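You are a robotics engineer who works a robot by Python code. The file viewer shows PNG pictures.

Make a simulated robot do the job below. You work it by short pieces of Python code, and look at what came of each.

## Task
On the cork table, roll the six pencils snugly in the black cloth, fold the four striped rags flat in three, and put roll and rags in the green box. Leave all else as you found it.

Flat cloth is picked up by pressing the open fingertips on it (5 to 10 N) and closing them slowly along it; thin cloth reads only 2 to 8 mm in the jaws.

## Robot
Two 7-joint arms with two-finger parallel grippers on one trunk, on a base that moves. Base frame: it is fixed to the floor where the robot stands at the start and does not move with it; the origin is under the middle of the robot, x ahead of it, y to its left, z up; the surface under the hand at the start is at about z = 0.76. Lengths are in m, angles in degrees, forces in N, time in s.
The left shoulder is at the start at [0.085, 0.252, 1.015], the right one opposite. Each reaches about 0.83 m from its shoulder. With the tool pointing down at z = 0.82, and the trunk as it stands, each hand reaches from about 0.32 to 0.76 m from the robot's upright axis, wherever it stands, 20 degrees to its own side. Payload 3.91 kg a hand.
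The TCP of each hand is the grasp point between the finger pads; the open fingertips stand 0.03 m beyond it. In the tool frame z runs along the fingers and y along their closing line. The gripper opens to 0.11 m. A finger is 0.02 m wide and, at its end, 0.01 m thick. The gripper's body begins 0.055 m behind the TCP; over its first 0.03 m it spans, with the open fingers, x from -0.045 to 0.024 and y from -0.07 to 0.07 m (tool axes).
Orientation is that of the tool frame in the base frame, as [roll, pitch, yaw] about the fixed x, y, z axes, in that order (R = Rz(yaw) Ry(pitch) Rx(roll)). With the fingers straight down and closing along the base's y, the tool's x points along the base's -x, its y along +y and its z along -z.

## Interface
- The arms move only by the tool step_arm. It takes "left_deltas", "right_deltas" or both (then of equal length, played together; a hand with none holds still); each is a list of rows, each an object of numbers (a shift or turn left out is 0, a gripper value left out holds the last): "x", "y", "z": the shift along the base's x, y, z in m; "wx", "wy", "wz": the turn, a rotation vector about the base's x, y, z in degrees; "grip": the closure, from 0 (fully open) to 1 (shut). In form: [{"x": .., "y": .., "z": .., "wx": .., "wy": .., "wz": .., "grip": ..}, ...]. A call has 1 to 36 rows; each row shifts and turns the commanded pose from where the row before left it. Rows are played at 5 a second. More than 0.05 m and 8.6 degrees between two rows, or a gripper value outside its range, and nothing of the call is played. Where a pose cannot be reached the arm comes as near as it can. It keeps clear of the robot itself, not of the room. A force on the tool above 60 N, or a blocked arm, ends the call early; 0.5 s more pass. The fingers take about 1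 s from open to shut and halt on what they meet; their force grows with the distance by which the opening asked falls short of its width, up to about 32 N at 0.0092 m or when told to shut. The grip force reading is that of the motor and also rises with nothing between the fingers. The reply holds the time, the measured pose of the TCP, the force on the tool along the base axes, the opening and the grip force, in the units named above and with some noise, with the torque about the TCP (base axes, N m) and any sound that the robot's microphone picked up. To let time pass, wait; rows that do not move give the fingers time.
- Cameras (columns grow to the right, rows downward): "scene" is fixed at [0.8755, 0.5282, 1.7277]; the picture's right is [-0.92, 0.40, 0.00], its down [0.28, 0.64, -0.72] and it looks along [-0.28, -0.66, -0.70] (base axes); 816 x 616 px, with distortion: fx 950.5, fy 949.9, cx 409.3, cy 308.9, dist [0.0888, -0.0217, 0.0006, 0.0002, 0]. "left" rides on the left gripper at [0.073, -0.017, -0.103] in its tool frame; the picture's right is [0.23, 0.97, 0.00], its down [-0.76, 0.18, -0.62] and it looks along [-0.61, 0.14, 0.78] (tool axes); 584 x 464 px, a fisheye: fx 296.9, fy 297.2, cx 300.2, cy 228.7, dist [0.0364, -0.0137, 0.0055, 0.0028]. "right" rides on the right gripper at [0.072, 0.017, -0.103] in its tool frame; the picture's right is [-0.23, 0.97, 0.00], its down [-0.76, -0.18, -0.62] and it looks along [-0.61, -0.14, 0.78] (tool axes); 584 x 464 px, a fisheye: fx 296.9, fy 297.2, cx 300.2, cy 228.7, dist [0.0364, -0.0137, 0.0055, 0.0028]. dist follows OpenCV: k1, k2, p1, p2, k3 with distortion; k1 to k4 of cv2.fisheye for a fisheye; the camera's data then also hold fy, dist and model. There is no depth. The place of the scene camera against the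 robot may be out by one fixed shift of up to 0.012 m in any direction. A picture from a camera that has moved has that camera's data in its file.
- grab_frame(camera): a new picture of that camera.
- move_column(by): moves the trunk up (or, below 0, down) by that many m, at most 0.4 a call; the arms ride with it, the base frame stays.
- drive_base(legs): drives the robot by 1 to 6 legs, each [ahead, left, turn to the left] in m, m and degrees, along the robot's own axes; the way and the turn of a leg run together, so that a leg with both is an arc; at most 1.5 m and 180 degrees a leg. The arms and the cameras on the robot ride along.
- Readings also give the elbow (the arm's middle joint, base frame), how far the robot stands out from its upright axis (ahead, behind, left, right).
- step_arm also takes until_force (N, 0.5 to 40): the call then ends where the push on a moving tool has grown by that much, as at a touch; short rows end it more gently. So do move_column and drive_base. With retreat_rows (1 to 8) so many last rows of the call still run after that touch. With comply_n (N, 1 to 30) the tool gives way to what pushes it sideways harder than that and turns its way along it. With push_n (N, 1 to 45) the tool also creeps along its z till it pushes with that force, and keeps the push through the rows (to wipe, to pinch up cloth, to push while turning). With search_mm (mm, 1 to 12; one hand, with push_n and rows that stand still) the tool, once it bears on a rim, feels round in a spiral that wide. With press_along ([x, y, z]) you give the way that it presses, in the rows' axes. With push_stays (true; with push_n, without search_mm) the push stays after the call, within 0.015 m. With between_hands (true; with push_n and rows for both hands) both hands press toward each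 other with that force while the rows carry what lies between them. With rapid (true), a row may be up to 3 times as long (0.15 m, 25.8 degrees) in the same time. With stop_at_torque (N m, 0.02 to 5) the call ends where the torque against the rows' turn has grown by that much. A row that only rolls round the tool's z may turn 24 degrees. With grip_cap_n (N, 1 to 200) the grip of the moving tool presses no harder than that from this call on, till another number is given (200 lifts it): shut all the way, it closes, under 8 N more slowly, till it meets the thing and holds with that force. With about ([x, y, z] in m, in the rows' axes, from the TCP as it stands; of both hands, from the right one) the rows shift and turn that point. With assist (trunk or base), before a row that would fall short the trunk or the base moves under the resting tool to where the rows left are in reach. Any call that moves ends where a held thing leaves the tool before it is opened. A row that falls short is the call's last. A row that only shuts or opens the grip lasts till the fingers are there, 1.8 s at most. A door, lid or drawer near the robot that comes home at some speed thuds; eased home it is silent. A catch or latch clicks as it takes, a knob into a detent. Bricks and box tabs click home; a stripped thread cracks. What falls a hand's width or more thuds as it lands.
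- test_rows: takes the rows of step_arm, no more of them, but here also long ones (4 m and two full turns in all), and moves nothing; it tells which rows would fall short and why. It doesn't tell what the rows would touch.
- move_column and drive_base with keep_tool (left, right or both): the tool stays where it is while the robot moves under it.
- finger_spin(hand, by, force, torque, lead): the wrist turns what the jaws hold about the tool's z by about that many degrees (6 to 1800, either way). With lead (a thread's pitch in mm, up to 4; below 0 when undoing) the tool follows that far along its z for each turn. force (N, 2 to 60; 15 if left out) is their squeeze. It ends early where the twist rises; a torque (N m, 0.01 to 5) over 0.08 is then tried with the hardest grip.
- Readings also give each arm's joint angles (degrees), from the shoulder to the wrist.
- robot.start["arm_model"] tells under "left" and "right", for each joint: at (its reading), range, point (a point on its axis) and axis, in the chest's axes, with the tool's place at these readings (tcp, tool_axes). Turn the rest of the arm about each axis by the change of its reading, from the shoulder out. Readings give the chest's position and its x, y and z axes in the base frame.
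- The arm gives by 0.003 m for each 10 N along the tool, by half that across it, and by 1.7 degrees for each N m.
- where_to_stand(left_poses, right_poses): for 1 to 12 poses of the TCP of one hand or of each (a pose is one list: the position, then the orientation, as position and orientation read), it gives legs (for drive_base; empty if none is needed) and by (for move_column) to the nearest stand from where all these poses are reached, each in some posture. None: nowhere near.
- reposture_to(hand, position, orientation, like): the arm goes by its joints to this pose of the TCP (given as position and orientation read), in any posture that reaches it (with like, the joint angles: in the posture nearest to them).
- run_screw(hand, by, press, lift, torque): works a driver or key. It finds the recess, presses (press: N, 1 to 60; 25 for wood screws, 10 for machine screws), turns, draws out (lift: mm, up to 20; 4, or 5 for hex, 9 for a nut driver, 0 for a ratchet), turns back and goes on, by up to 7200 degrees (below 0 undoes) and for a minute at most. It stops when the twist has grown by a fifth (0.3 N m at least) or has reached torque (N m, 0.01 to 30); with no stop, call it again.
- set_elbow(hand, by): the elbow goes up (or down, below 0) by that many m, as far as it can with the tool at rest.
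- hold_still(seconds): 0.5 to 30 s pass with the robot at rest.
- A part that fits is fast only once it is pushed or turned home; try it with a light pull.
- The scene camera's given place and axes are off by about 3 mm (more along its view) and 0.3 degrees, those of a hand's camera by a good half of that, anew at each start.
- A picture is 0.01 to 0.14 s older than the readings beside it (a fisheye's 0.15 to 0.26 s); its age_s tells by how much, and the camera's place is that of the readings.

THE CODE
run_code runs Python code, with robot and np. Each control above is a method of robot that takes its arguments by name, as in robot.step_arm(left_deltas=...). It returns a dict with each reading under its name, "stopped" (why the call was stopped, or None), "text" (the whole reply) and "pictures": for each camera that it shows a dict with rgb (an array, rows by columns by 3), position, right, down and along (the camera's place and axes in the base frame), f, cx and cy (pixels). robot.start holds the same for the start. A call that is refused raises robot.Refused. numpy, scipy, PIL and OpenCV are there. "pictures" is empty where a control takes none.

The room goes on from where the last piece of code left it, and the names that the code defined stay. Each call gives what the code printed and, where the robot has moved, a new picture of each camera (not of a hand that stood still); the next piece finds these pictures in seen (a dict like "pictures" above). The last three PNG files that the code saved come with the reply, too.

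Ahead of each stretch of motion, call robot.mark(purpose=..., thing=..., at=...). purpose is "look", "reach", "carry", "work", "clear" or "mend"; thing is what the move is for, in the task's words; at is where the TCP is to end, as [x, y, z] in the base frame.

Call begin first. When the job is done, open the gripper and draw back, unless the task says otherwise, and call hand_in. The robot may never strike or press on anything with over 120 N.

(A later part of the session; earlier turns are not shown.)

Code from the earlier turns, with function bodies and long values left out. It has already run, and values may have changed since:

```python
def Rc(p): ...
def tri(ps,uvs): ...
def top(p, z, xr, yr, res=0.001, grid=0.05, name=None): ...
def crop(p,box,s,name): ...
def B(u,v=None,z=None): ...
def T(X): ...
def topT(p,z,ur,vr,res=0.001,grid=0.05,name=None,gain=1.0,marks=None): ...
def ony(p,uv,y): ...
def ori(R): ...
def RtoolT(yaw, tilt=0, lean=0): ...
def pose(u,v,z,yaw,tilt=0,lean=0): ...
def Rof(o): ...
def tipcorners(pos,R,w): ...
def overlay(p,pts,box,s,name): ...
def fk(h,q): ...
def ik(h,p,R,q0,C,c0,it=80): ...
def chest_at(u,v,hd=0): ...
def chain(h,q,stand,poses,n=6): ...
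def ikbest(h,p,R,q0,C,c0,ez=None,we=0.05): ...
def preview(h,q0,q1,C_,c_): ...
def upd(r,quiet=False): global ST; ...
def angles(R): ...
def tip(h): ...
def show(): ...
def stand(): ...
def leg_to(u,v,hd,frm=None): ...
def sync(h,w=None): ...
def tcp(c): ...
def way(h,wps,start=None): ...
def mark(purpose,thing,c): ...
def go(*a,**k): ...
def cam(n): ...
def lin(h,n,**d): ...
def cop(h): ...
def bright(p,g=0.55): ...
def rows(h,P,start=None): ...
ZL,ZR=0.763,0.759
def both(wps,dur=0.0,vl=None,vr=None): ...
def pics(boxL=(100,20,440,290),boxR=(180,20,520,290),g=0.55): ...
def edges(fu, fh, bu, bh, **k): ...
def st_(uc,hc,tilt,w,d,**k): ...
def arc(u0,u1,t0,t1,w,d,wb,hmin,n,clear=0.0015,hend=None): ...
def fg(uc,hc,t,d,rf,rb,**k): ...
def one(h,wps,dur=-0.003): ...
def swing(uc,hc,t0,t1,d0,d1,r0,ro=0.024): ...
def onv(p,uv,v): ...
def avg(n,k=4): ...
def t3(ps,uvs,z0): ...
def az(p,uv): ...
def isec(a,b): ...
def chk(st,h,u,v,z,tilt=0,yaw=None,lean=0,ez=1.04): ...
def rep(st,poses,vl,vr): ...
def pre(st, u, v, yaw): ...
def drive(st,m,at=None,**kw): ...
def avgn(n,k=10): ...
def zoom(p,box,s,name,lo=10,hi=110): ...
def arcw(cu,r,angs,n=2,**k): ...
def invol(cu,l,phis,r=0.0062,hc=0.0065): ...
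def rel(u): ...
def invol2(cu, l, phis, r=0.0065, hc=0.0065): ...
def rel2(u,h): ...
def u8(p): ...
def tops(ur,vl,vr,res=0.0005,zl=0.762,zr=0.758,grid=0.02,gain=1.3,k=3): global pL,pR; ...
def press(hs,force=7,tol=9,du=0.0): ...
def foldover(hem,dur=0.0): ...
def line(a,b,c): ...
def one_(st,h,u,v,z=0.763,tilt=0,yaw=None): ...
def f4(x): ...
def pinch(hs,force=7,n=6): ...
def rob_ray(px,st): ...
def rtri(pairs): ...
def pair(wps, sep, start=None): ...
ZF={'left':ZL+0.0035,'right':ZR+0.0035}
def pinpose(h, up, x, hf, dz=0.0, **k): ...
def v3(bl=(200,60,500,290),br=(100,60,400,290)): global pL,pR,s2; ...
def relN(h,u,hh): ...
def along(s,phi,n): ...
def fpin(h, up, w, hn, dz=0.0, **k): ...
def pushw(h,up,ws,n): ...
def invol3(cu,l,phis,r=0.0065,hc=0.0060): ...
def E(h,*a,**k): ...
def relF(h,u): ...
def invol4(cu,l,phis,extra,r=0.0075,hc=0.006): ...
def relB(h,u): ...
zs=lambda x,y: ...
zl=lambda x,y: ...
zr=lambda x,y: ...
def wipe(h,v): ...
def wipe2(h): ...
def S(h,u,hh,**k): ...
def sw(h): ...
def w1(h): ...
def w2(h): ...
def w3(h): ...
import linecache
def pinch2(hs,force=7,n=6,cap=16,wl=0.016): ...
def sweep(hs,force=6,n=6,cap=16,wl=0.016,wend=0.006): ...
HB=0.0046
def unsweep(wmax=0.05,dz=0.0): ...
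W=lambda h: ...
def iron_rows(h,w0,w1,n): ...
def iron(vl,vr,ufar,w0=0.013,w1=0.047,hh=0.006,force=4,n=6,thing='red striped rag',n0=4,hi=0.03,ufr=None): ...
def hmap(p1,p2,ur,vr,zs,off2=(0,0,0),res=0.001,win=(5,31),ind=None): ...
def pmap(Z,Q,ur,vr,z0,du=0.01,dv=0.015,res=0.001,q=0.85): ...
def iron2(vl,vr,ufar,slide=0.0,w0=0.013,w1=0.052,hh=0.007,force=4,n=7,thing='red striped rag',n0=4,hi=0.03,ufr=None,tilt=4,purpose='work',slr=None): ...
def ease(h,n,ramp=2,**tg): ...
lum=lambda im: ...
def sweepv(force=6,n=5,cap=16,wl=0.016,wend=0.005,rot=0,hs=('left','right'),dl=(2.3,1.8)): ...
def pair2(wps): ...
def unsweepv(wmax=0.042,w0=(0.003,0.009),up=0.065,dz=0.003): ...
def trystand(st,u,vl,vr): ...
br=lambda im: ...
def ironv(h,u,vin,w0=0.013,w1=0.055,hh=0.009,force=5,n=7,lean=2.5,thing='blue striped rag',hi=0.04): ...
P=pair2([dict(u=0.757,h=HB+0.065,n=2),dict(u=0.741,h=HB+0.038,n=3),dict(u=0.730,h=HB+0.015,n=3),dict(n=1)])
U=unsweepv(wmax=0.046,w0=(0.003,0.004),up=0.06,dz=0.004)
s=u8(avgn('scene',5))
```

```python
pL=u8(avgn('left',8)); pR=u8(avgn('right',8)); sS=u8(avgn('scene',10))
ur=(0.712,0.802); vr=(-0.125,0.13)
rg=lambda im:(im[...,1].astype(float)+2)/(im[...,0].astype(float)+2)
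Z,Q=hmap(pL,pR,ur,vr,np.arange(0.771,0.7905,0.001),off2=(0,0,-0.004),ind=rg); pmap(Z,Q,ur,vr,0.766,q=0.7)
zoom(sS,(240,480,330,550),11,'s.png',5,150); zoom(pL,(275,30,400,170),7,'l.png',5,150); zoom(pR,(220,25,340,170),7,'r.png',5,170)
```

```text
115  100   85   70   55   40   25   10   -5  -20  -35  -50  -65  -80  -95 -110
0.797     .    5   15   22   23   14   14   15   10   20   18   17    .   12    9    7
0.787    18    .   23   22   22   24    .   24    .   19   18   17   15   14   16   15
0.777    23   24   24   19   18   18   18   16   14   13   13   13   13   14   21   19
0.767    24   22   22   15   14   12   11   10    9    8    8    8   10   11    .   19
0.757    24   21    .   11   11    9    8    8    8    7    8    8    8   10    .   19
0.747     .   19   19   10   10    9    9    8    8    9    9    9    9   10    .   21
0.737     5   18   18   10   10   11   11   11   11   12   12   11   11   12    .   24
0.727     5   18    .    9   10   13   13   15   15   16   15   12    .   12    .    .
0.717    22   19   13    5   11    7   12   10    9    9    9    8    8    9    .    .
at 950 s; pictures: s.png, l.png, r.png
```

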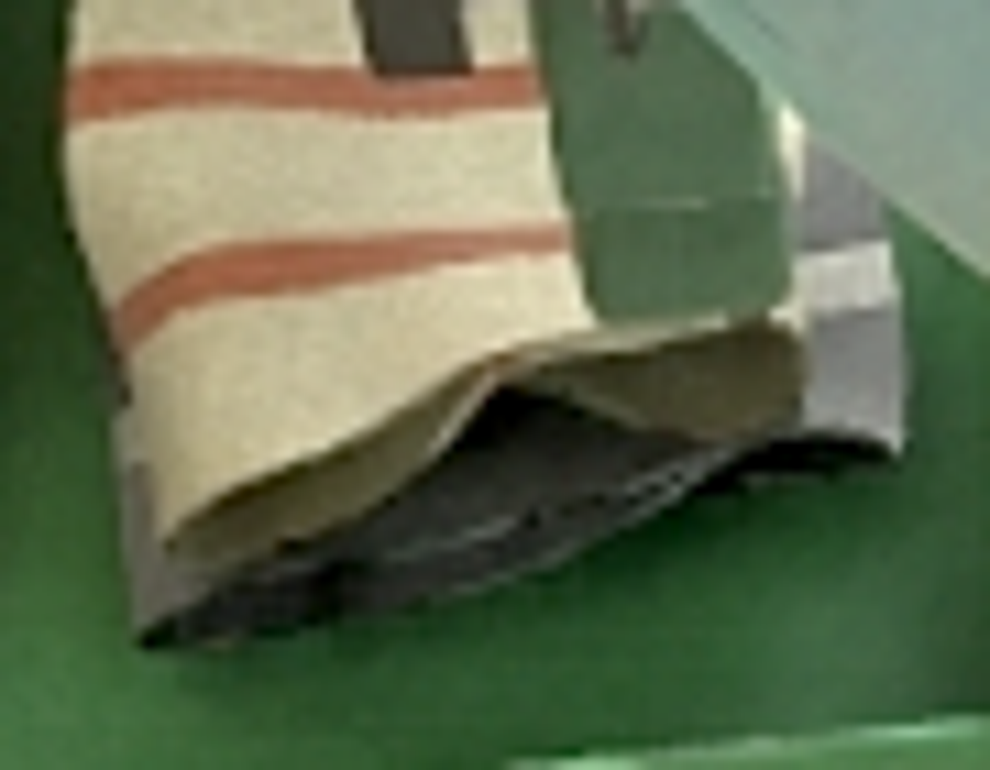

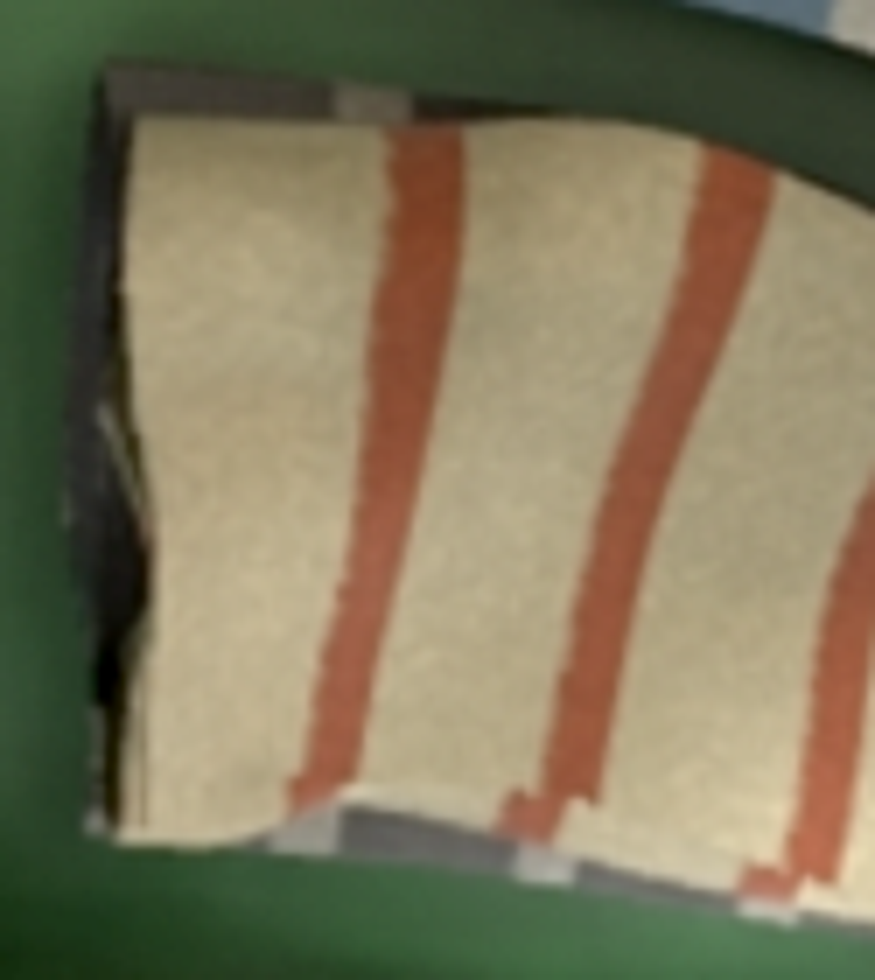

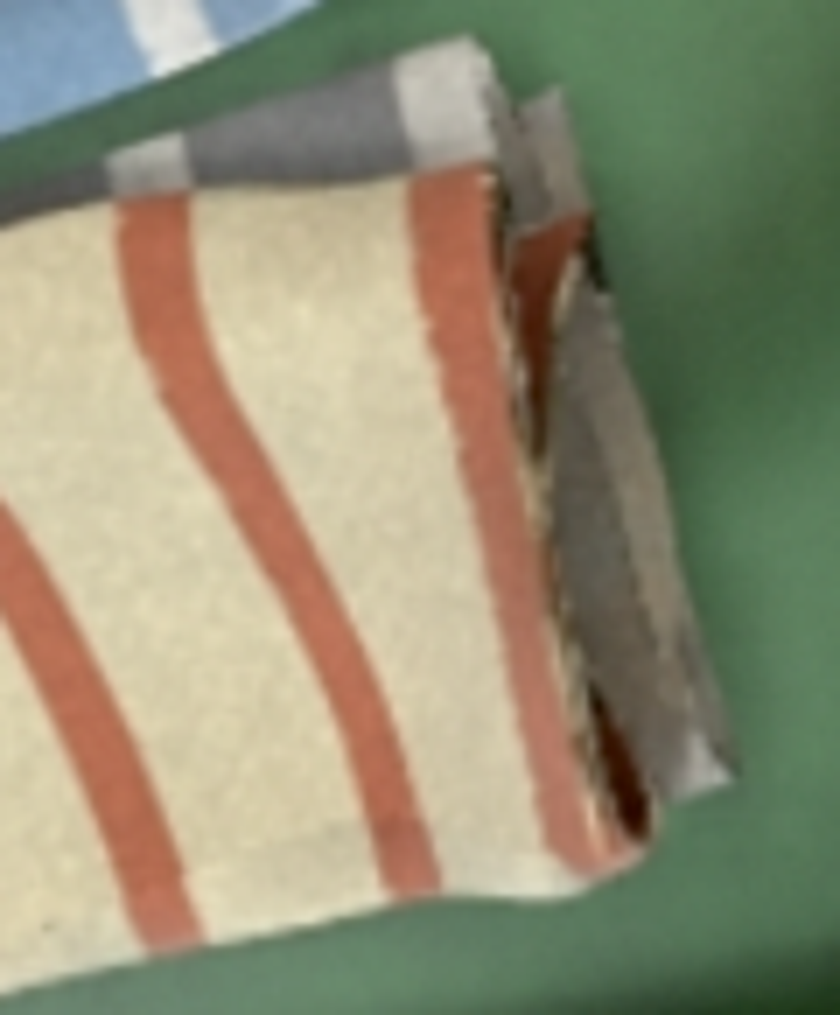

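```python
for k,(a,b) in {'apex':((285.5,513.2),(297.1,107.9)),'near corner':((312.3,508.9),(292.1,150)),'far corner':((255,529.8),(294.3,47.4)),'gray far corner':((252.5,538.6),(290.3,38.9)),'gray near corner':((322,520.5),(287.5,148))}.items():
    X,e=tri([sS,pL],[np.array(a)-0.5,np.array(b)-0.5]); print(k,T(X).round(4),np.round(e,4))
Z,Q=hmap(pL,pR,ur,vr,np.arange(0.783,0.805,0.001),off2=(0,0,-0.004),ind=rg); pmap(Z,Q,ur,vr,0.766,q=0.7)
```

```text
Traceback (most recent call last):
  File "code342", line 2, in <module>
    X,e=tri([sS,pL],[np.array(a)-0.5,np.array(b)-0.5]); print(k,T(X).round(4),np.round(e,4))
        ~~~^^^^^^^^^^^^^^^^^^^^^^^^^^^^^^^^^^^^^^^^^^^
  File "code2", line 34, in tri
    d=ray(p,uv)[0];M=np.eye(3)-np.outer(d,d);A+=M;b+=M@p['position'];L.append((M,p['position']))
      ~~~^^^^^^
  File "code2", line 25, in ray
    n=cv2.undistortPoints(uv,K(p),np.array(p['dist']))[:,0]
                             ~^^^
TypeError: 'str' object is not callable
at 950 s; pictures: none, as the robot has not moved
```

```python
src=''.join(linecache.cache['code2'][2]); import re
m_=re.search(r'^def K\(.*?(?=^\S)',src,re.S|re.M) or re.search(r'^K\s*=.*$',src,re.M); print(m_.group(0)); exec(m_.group(0))
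for k,(a,b) in {'apex':((285.5,513.2),(297.1,107.9)),'near corner':((312.3,508.9),(292.1,150)),'far corner':((255,529.8),(294.3,47.4)),'gray far corner':((252.5,538.6),(290.3,38.9)),'gray near corner':((322,520.5),(287.5,148))}.items():
    X,e=tri([sS,pL],[np.array(a)-0.5,np.array(b)-0.5]); print(k,T(X).round(4),np.round(e,4))
Z,Q=hmap(pL,pR,ur,vr,np.arange(0.783,0.805,0.001),off2=(0,0,-0.004),ind=rg); pmap(Z,Q,ur,vr,0.766,q=0.7)
```

```text
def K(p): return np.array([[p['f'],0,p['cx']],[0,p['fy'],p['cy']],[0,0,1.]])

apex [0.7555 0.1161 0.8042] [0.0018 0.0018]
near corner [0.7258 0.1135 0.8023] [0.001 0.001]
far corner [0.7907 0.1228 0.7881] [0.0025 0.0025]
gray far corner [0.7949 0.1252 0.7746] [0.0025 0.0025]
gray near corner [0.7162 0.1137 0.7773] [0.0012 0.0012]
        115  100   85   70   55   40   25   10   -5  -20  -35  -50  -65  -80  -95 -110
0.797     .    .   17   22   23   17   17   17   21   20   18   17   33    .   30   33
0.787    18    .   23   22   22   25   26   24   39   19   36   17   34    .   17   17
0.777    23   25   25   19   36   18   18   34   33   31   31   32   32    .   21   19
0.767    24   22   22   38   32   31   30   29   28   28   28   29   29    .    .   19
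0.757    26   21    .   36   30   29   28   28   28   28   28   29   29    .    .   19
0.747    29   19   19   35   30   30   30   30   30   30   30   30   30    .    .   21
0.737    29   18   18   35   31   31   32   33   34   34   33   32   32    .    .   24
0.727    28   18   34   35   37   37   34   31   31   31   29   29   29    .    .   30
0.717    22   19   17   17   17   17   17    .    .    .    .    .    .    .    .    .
at 950 s; pictures: none, as the robot has not moved
```

```python
go(L=[dict(u=0.748,v=0.101,z=ZF['left']+0.045,lean=0,tilt=0,yaw=0,w=0.013,n=3),dict(z=ZF['left']+0.008,n=4)],R=[dict(u=0.745,v=-0.096,z=ZF['right']+0.045,lean=0,tilt=0,yaw=0,w=0.013,n=3),dict(z=ZF['right']+0.008,n=4)],m=('work','cream striped rag'),quiet=True)
go(L=[dict(dz=-0.001,n=1),dict(n=4)],R=[dict(dz=-0.001,n=1),dict(n=4)],push_n=4)
pics(boxL=(200,0,584,290),boxR=(0,0,384,290)); s=u8(avgn('scene',5)); zoom(s,(240,480,330,550),11,'s.png',5,150)
```

```text
['stops so far: 1']
   ['stops so far: 1']
 t=953.4 left tip [0.748  0.1007 0.7731] err [0. 0. 0.] ang [-0.  -0.1 -0.1] w 0.0133 gf 0.1 F [ 0.  -1.2  3.6] q [ 115   39  -81  101   83  -94 -125]
 t=953.4 right tip [ 0.7445 -0.0955  0.7698] err [0. 0. 0.] ang [-0.  0. -0.] w 0.0125 gf 0.3 F [0.8 0.1 2.6] q [120  14 -88  92  85 -90 -96]
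at 953 s; pictures: scene, right, left, hands.png, s.png
```

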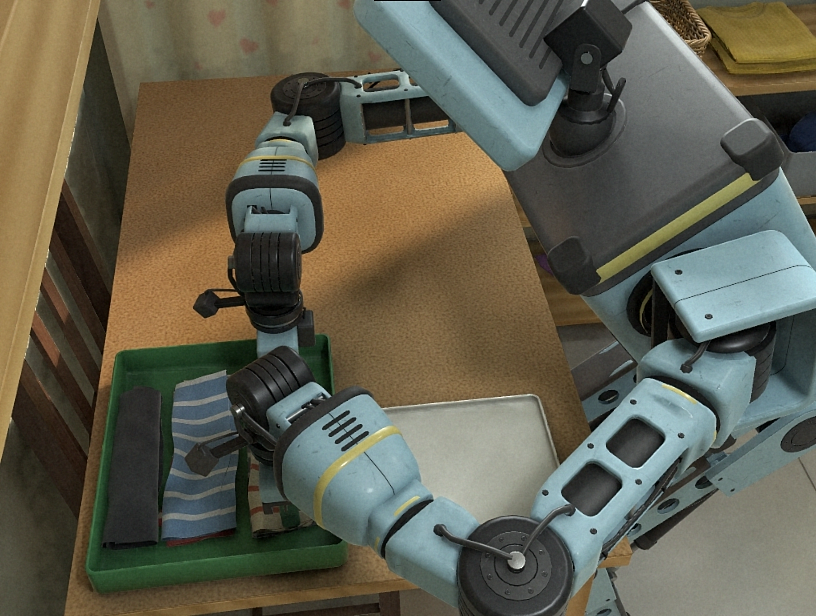

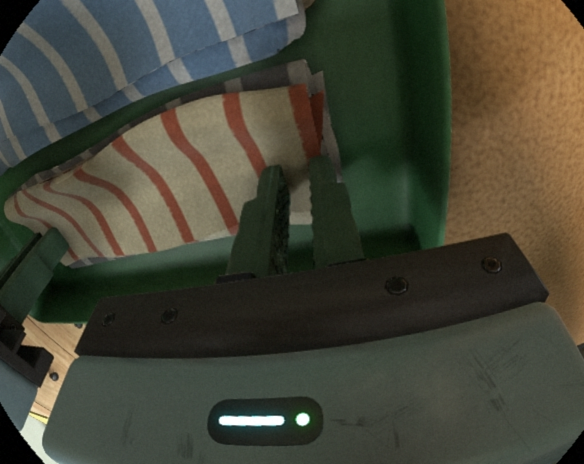

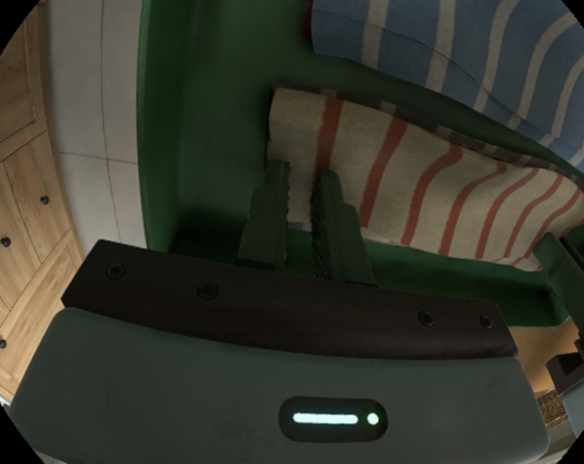

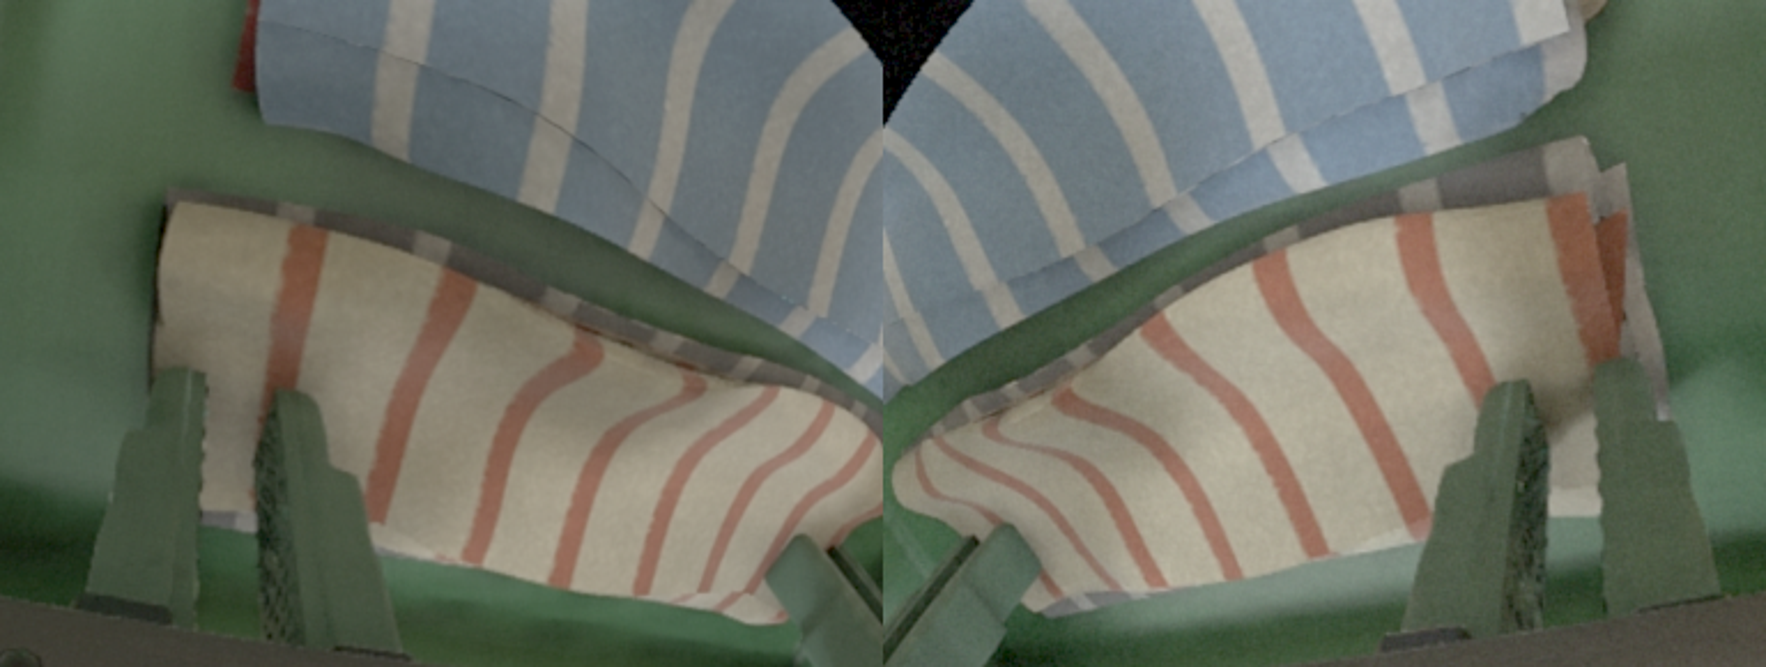

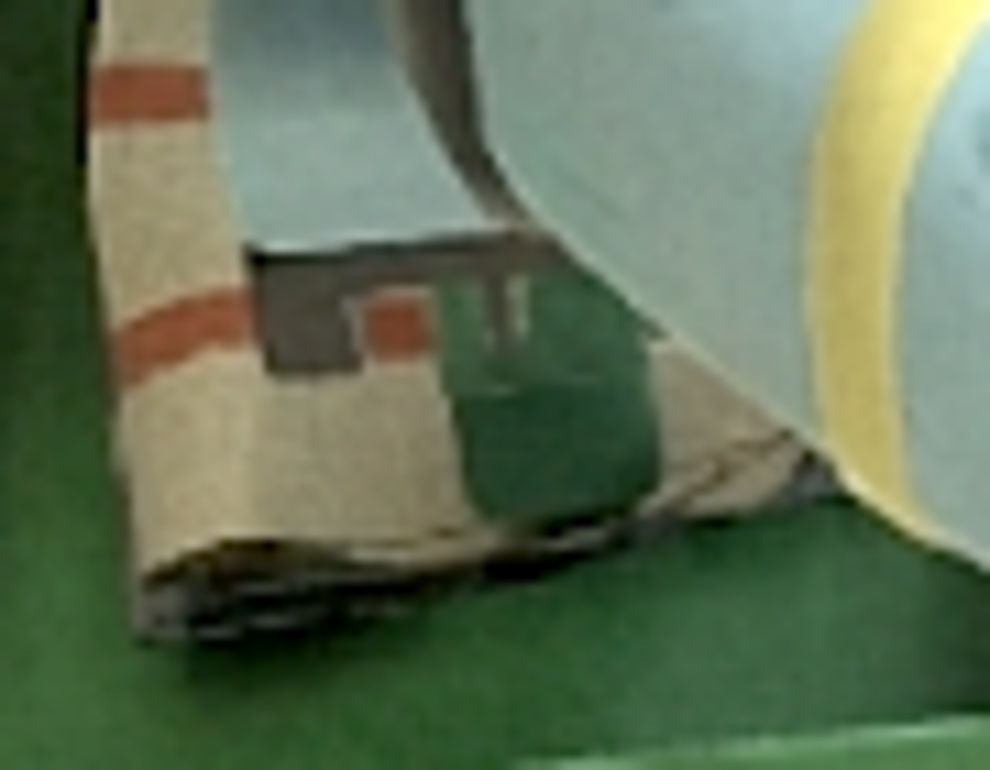

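```python
r=go(L=[dict(dz=0.02,n=2),dict(u=0.775,v=0.115,z=ZF['left']+0.13,w=0.07,n=5),dict(n=1)],R=[dict(dz=0.02,n=2),dict(u=0.775,v=-0.11,z=ZF['right']+0.13,w=0.07,n=5),dict(n=1)],m=('clear','cream striped rag'))
tops((0.68,0.97),(-0.02,0.17),(-0.17,0.02),res=0.0003,zl=0.782,zr=0.778,gain=1.8,k=8)
sS=u8(avgn('scene',10)); zoom(sS,(90,470,350,570),5,'s.png',5,150)
ur=(0.712,0.802); vr=(-0.125,0.13)
Z,Q=hmap(pL,pR,ur,vr,np.arange(0.771,0.7975,0.001),off2=(0,0,-0.004),ind=rg); pmap(Z,Q,ur,vr,0.766,q=0.7)
ur=(0.805,0.895)
Z,Q=hmap(pL,pR,ur,vr,np.arange(0.772,0.7985,0.001),off2=(0,0,-0.004),ind=br); pmap(Z,Q,ur,vr,0.766,q=0.7)
```

```text
['stops so far: 1']
 t=955.3 left tip [0.7741 0.1157 0.8949] err [-0.9  0.7 -2.1] ang [-0.1 -0.1 -0.2] w 0.0699 gf 0.1 F [-0.6 -1.  -0.6] q [ 129   36  -79   92   94 -103 -130]
 t=955.3 right tip [ 0.7747 -0.1104  0.8937] err [-0.3 -0.4 -0.6] ang [-0.1 -0.1  0.2] w 0.0699 gf 0.0 F [0.  0.3 0.5] q [ 130   15  -81   85   94 -100 -102]
        115  100   85   70   55   40   25   10   -5  -20  -35  -50  -65  -80  -95 -110
0.797     9    5    5   21   21   11   16   16    8   20   17   16   13   11    9    5
0.787    16   18   19   19   20   24   25   24    .   18   16   15   14   13   14   10
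0.777    16   17   17   16   15   16   16   15   13   12   12   12   12   12   15   12
0.767    12   13   13   11   11   10    9    9    8    7    7    7    8    9   11   11
0.757    11   11   11    8    8    7    7    7    7    7    7    7    7    8   10   11
0.747    11   10   10    7    8    8    8    8    8    8    8    8    7    8   11   12
0.737    13   11   11    8    8   11   11   10   10   11   11   10    9    9   13   13
0.727    16   14   14   29   28   11   12   13   14   12    .   11   10    9    .   18
0.717     .    7   11    5    6    8    .    .    .    .    7    8    7    6   13   16
        115  100   85   70   55   40   25   10   -5  -20  -35  -50  -65  -80  -95 -110
0.890     .    .    .    .   31    .    .   27   10    .   23   20   21    .    .    .
0.880     .    .   19   22   23   28   29   31    .   25    .   17   17   17    .    .
0.870     .   15   16   16   16   19   19   21   20   19   17   14   14   16   20   10
0.860     .   11   11   11   11   12   12   13   13   12   12   11   12   15    .   15
0.850    12   10   10   11   11   10   10   10    9    9   10   10   12   16    .    .
0.840    12   10   10   13   14   11   11    9    9    9    9   11   12   17    .   21
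0.830     .   11   11   16   16   12   12    9    9   10   10   14   14   18    .   29
0.820     .    .   10   16   17   12   12   11   11   12   12   15   15   19    .   30
0.810     8   10   10   16   17   13   11    7    7    7    7   12   12   18    .   26
at 955 s; pictures: scene, right, left, top.png, s.png
```

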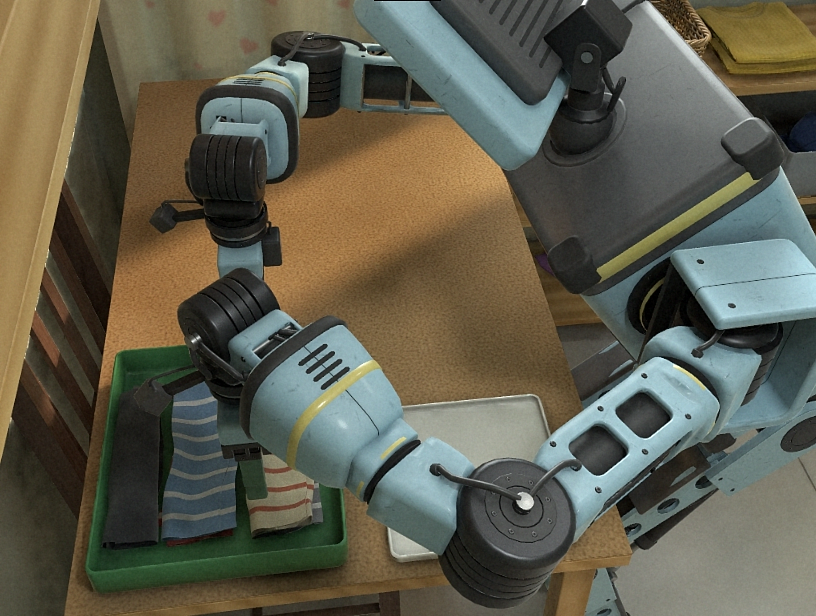

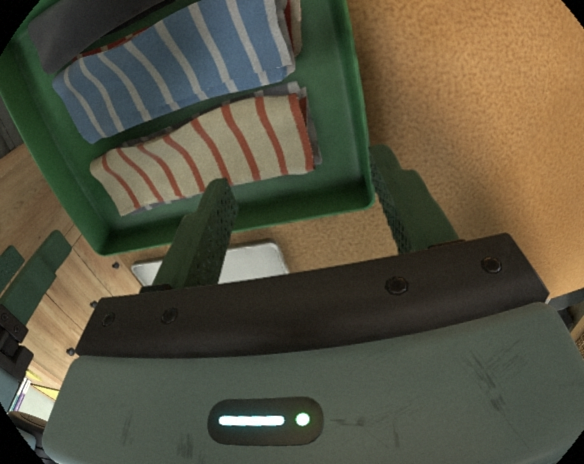

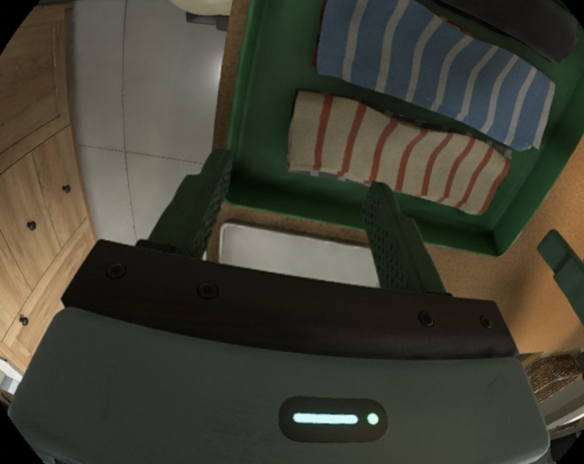

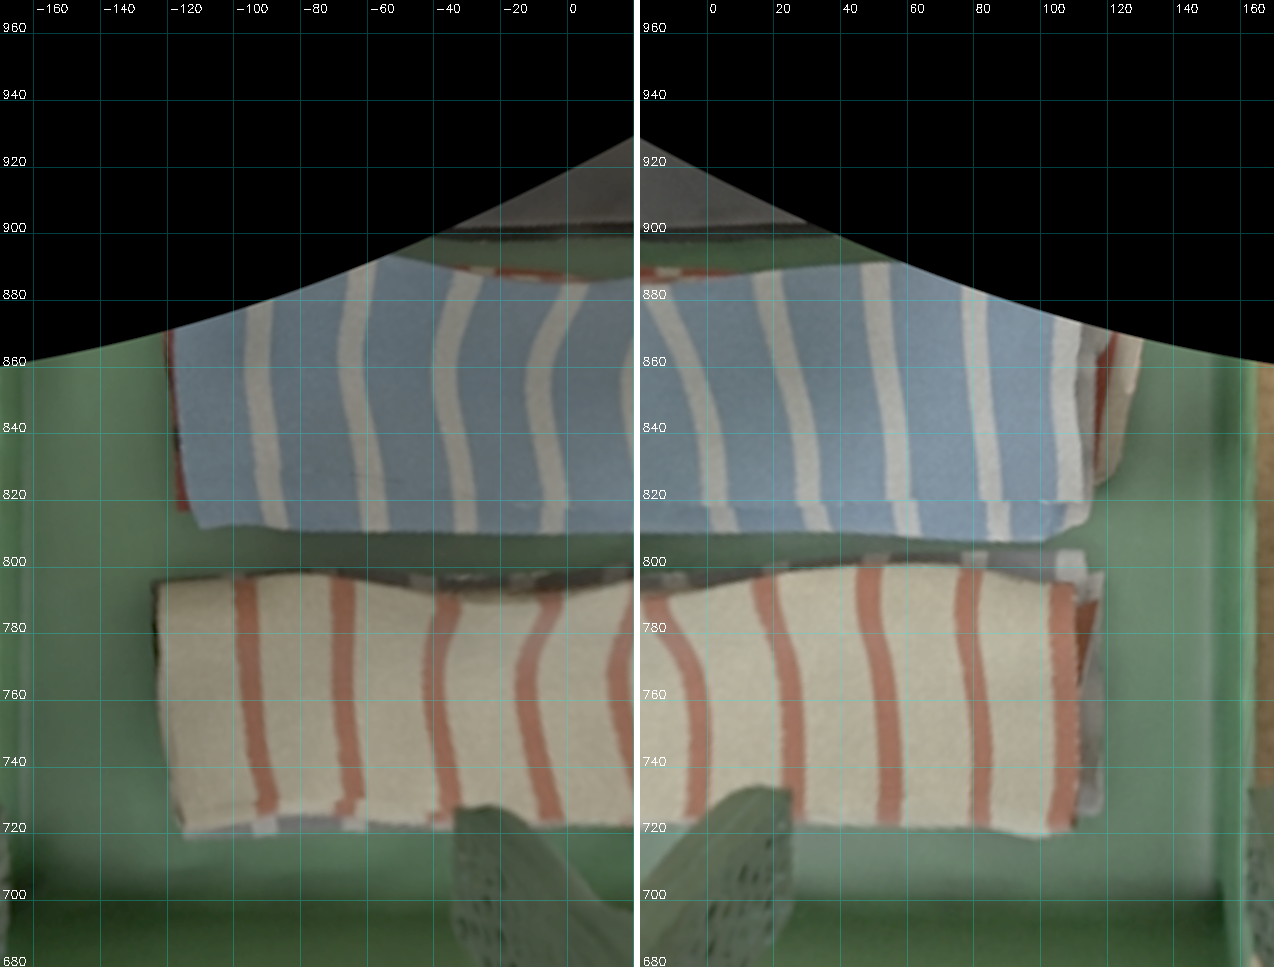

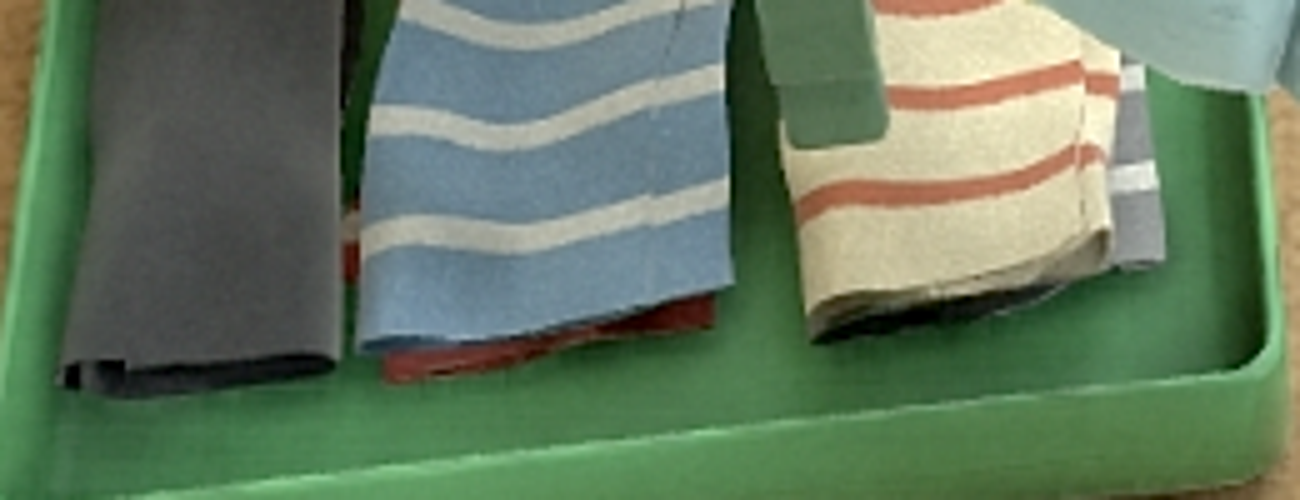

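```python
Lw=[dict(u=0.868,v=0.052,z=ZF['left']+0.05,w=0.013,lean=-1,n=6),dict(z=ZF['left']+0.009,n=4)]; Rw=[dict(u=0.831,v=-0.099,z=ZF['right']+0.05,w=0.013,lean=0,n=6),dict(z=ZF['right']+0.010,n=4)]
go(L=Lw,R=Rw,test=True)
go(L=Lw,R=Rw,m=('work','blue striped rag'),quiet=True)
go(L=[dict(dz=-0.001,n=1),dict(n=4)],R=[dict(dz=-0.001,n=1),dict(n=4)],push_n=4)
pics(boxL=(200,0,584,290),boxR=(0,0,384,290))
r=go(L=[dict(dz=0.02,n=2),dict(u=0.82,v=0.115,z=ZF['left']+0.13,w=0.07,n=5),dict(n=1)],R=[dict(dz=0.02,n=2),dict(u=0.82,v=-0.11,z=ZF['right']+0.13,w=0.07,n=5),dict(n=1)],m=('clear','blue striped rag'))
tops((0.68,0.97),(-0.02,0.17),(-0.17,0.02),res=0.0003,zl=0.782,zr=0.778,gain=1.8,k=8)
ur=(0.805,0.895); vr=(-0.125,0.13)
Z,Q=hmap(pL,pR,ur,vr,np.arange(0.772,0.7985,0.001),off2=(0,0,-0.004),ind=br); pmap(Z,Q,ur,vr,0.766,q=0.7)
```

```text
every row is in reach
   ['stops so far: 1']
   ['stops so far: 1']
 t=959.2 left tip [0.867  0.0521 0.7715] err [0. 0. 0.] ang [-0.2  0.1 -0.8] w 0.0130 gf 0.0 F [ 0.1 -2.1  3.4] q [ 119   17  -85   63   84  -90 -141]
 t=959.2 right tip [ 0.8306 -0.0986  0.7743] err [0. 0. 0.] ang [-0.   0.1  0. ] w 0.0130 gf 0.0 F [0.2 0.4 4.1] q [ 120   10  -87   70   85  -90 -113]
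   ['stops so far: 1']
 t=961.0 left tip [0.8199 0.1151 0.8949] err [-0.1  0.1 -2.1] ang [-0.1  0.  -0.8] w 0.0705 gf 0.1 F [-0.2 -1.  -0.2] q [ 129   30  -80   78   92 -103 -138]
 t=961.0 right tip [ 0.8206 -0.1109  0.8925] err [ 0.6 -0.9 -1.8] ang [-0.1 -0.1 -0. ] w 0.0694 gf 0.0 F [0.2 0.5 0.6] q [ 130   11  -81   73   92 -101 -112]
        115  100   85   70   55   40   25   10   -5  -20  -35  -50  -65  -80  -95 -110
0.890    15   14   14   17   22    .    .    .    .    .    .   19   18   17   16   15
0.880    14   15   15   15   16   19    .   28   26   23    .   15   15   15   18   10
0.870     9    9    9   10   10   11   12   17   16   16   13   10   11   13   17    8
0.860     9    7    7    7   32   32   32    9    9    9    8    8   10   12    .    .
0.850     9    8    8    9    8    7    7   32   32   32    7    8   10   13    .    .
0.840     9    9    9   12   12    8    8    6    6    7    7   10   11   14    .   15
0.830    12   12   12   15   15   10   10    8    8    9    9   13   13   16    .   25
0.820     .   12   12   16   16   11   11    9    9   11   11   14   14   16    .   24
0.810     9   10    9    .   17    .   11    6    6    6    6    .   13   15   32   21
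at 961 s; pictures: scene, right, left, hands.png, top.png
```

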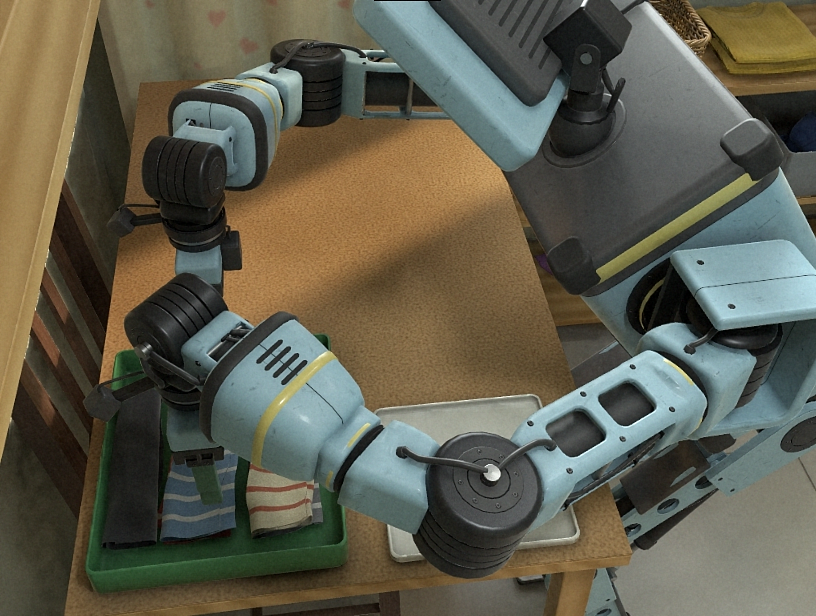

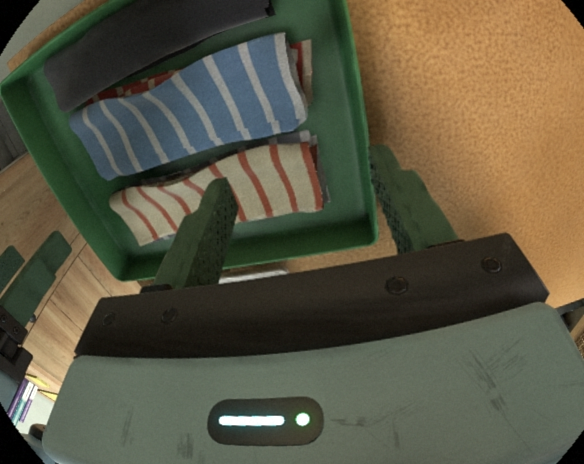

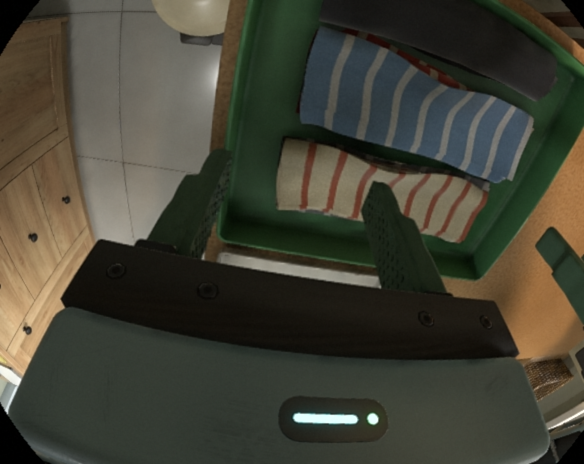

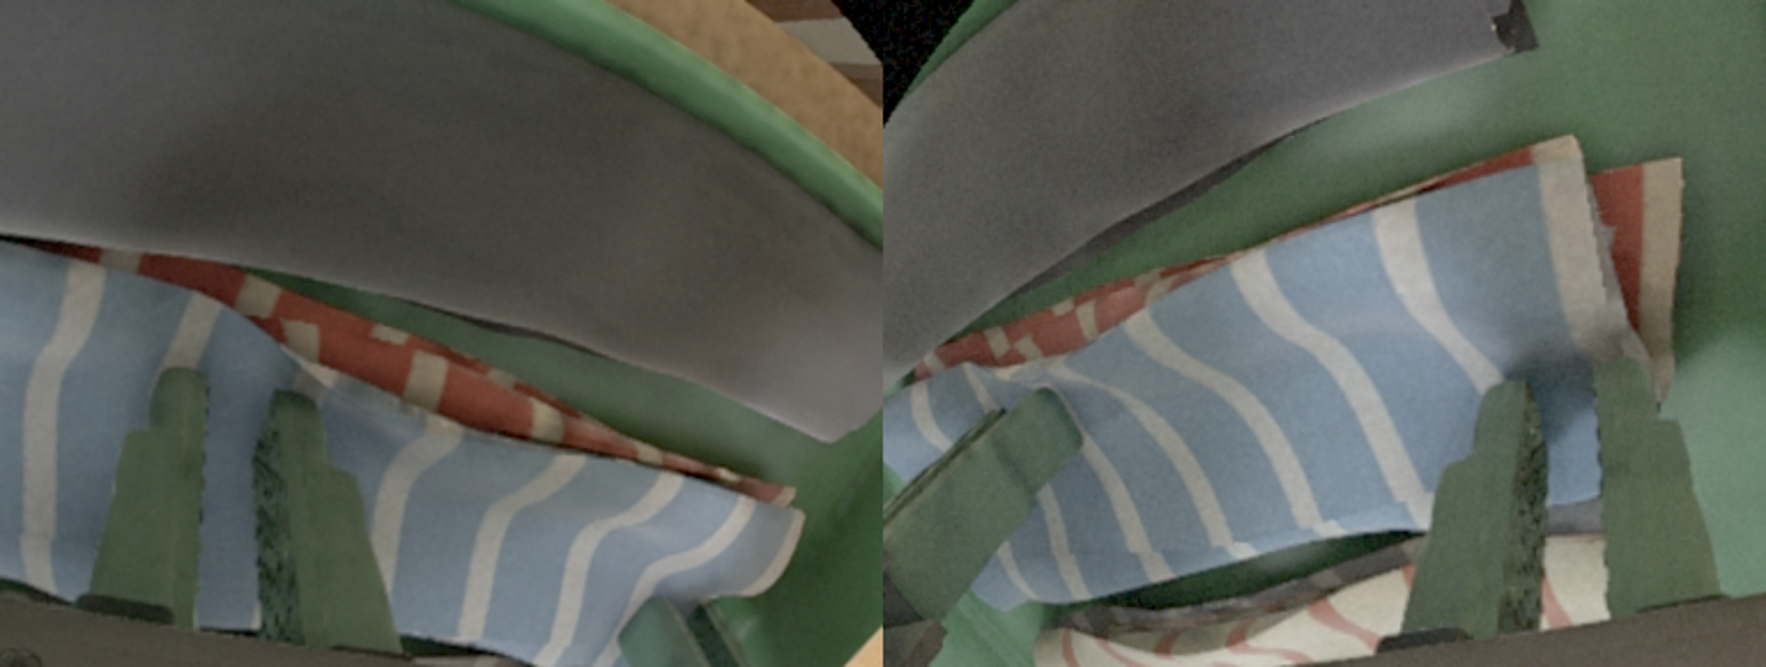

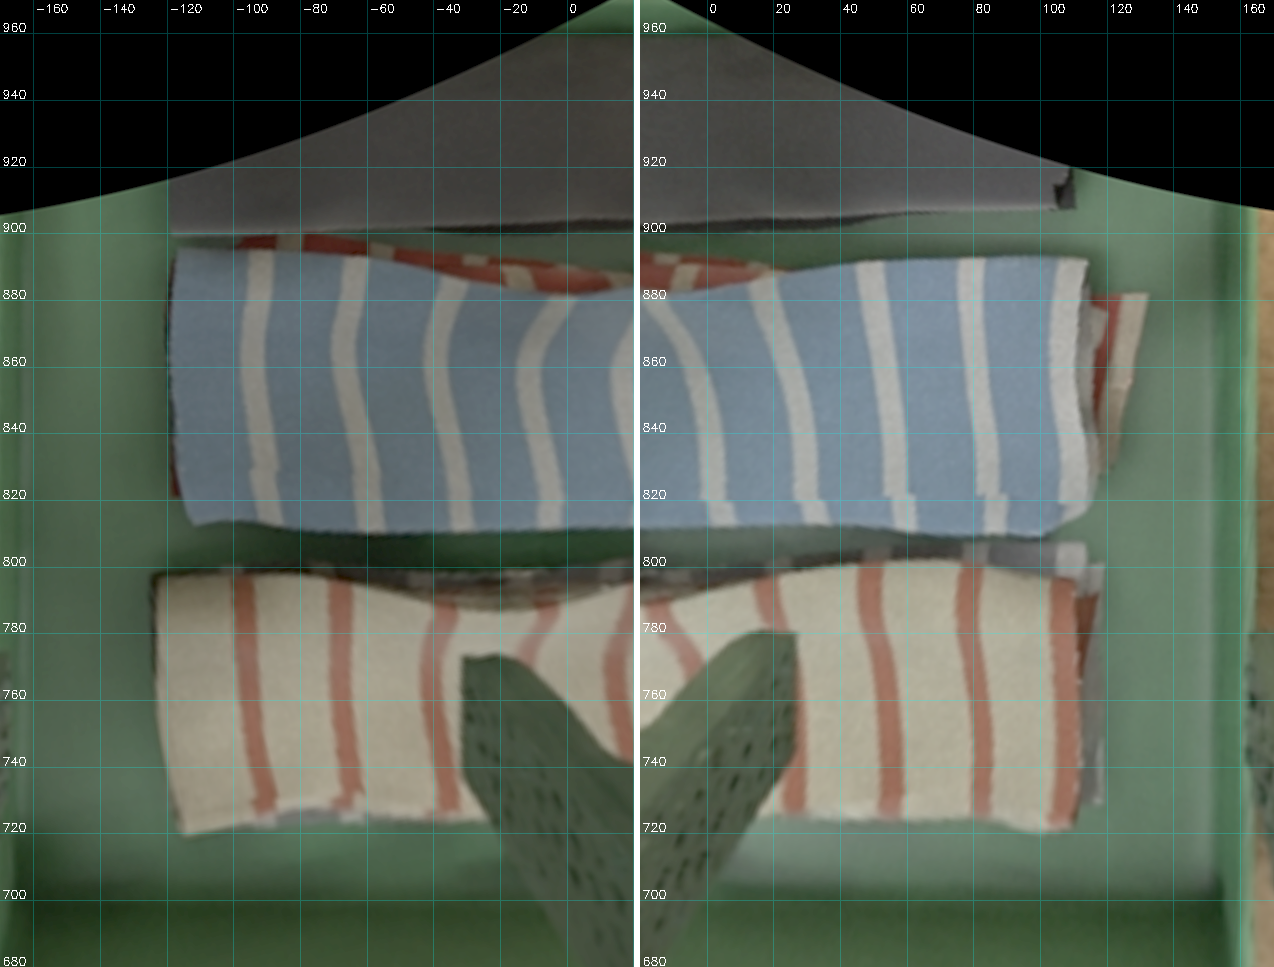

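```python
PL=ease('left',9,u=0.61,v=0.03,z=0.96,lean=0,w=0.11); PR=ease('right',9,u=0.64,v=-0.24,z=0.96,lean=0,w=0.11)
go(L=PL,R=PR,test=True)
r=go(L=np.r_[PL,PL[-1:]],R=np.r_[PR,PR[-1:]],m=('clear','green box'),grip_cap_n=200); show()
sS=u8(avgn('scene',10)); zoom(sS,(70,320,370,600),4,'s.png',5,160)
```

```text
every row is in reach
   ['stops so far: 1']
 t=963.3 left tip [0.6101 0.0298 0.9579] err [ 0.1 -0.2 -2.1] ang [ 0.  -0.3  0.2] w 0.1087 gf 0.1 F [ 0.1 -1.  -0.6] q [ 142   36  -78  122  114 -101  -97]
 t=963.3 right tip [ 0.6408 -0.2406  0.9583] err [ 0.8 -0.6 -1.7] ang [-0.1 -0.1 -0.1] w 0.1084 gf 0.0 F [0.5 0.5 0.7] q [ 141   39  -76  123  114 -103  -86]
 t=963.3 left tip [0.6101 0.0298 0.9579] ang [ 0.  -0.3  0.2] w 0.1087 gf 0.1 F [ 0.1 -1.  -0.6] q [ 142   36  -78  122  114 -101  -97] el [0.54 0.32 1.11]
 t=963.3 right tip [ 0.6408 -0.2406  0.9583] ang [-0.1 -0.1 -0.1] w 0.1084 gf 0.0 F [0.5 0.5 0.7] q [ 141   39  -76  123  114 -103  -86] el [ 0.63 -0.54  1.1 ]
at 963 s; pictures: scene, right, left, s.png
```

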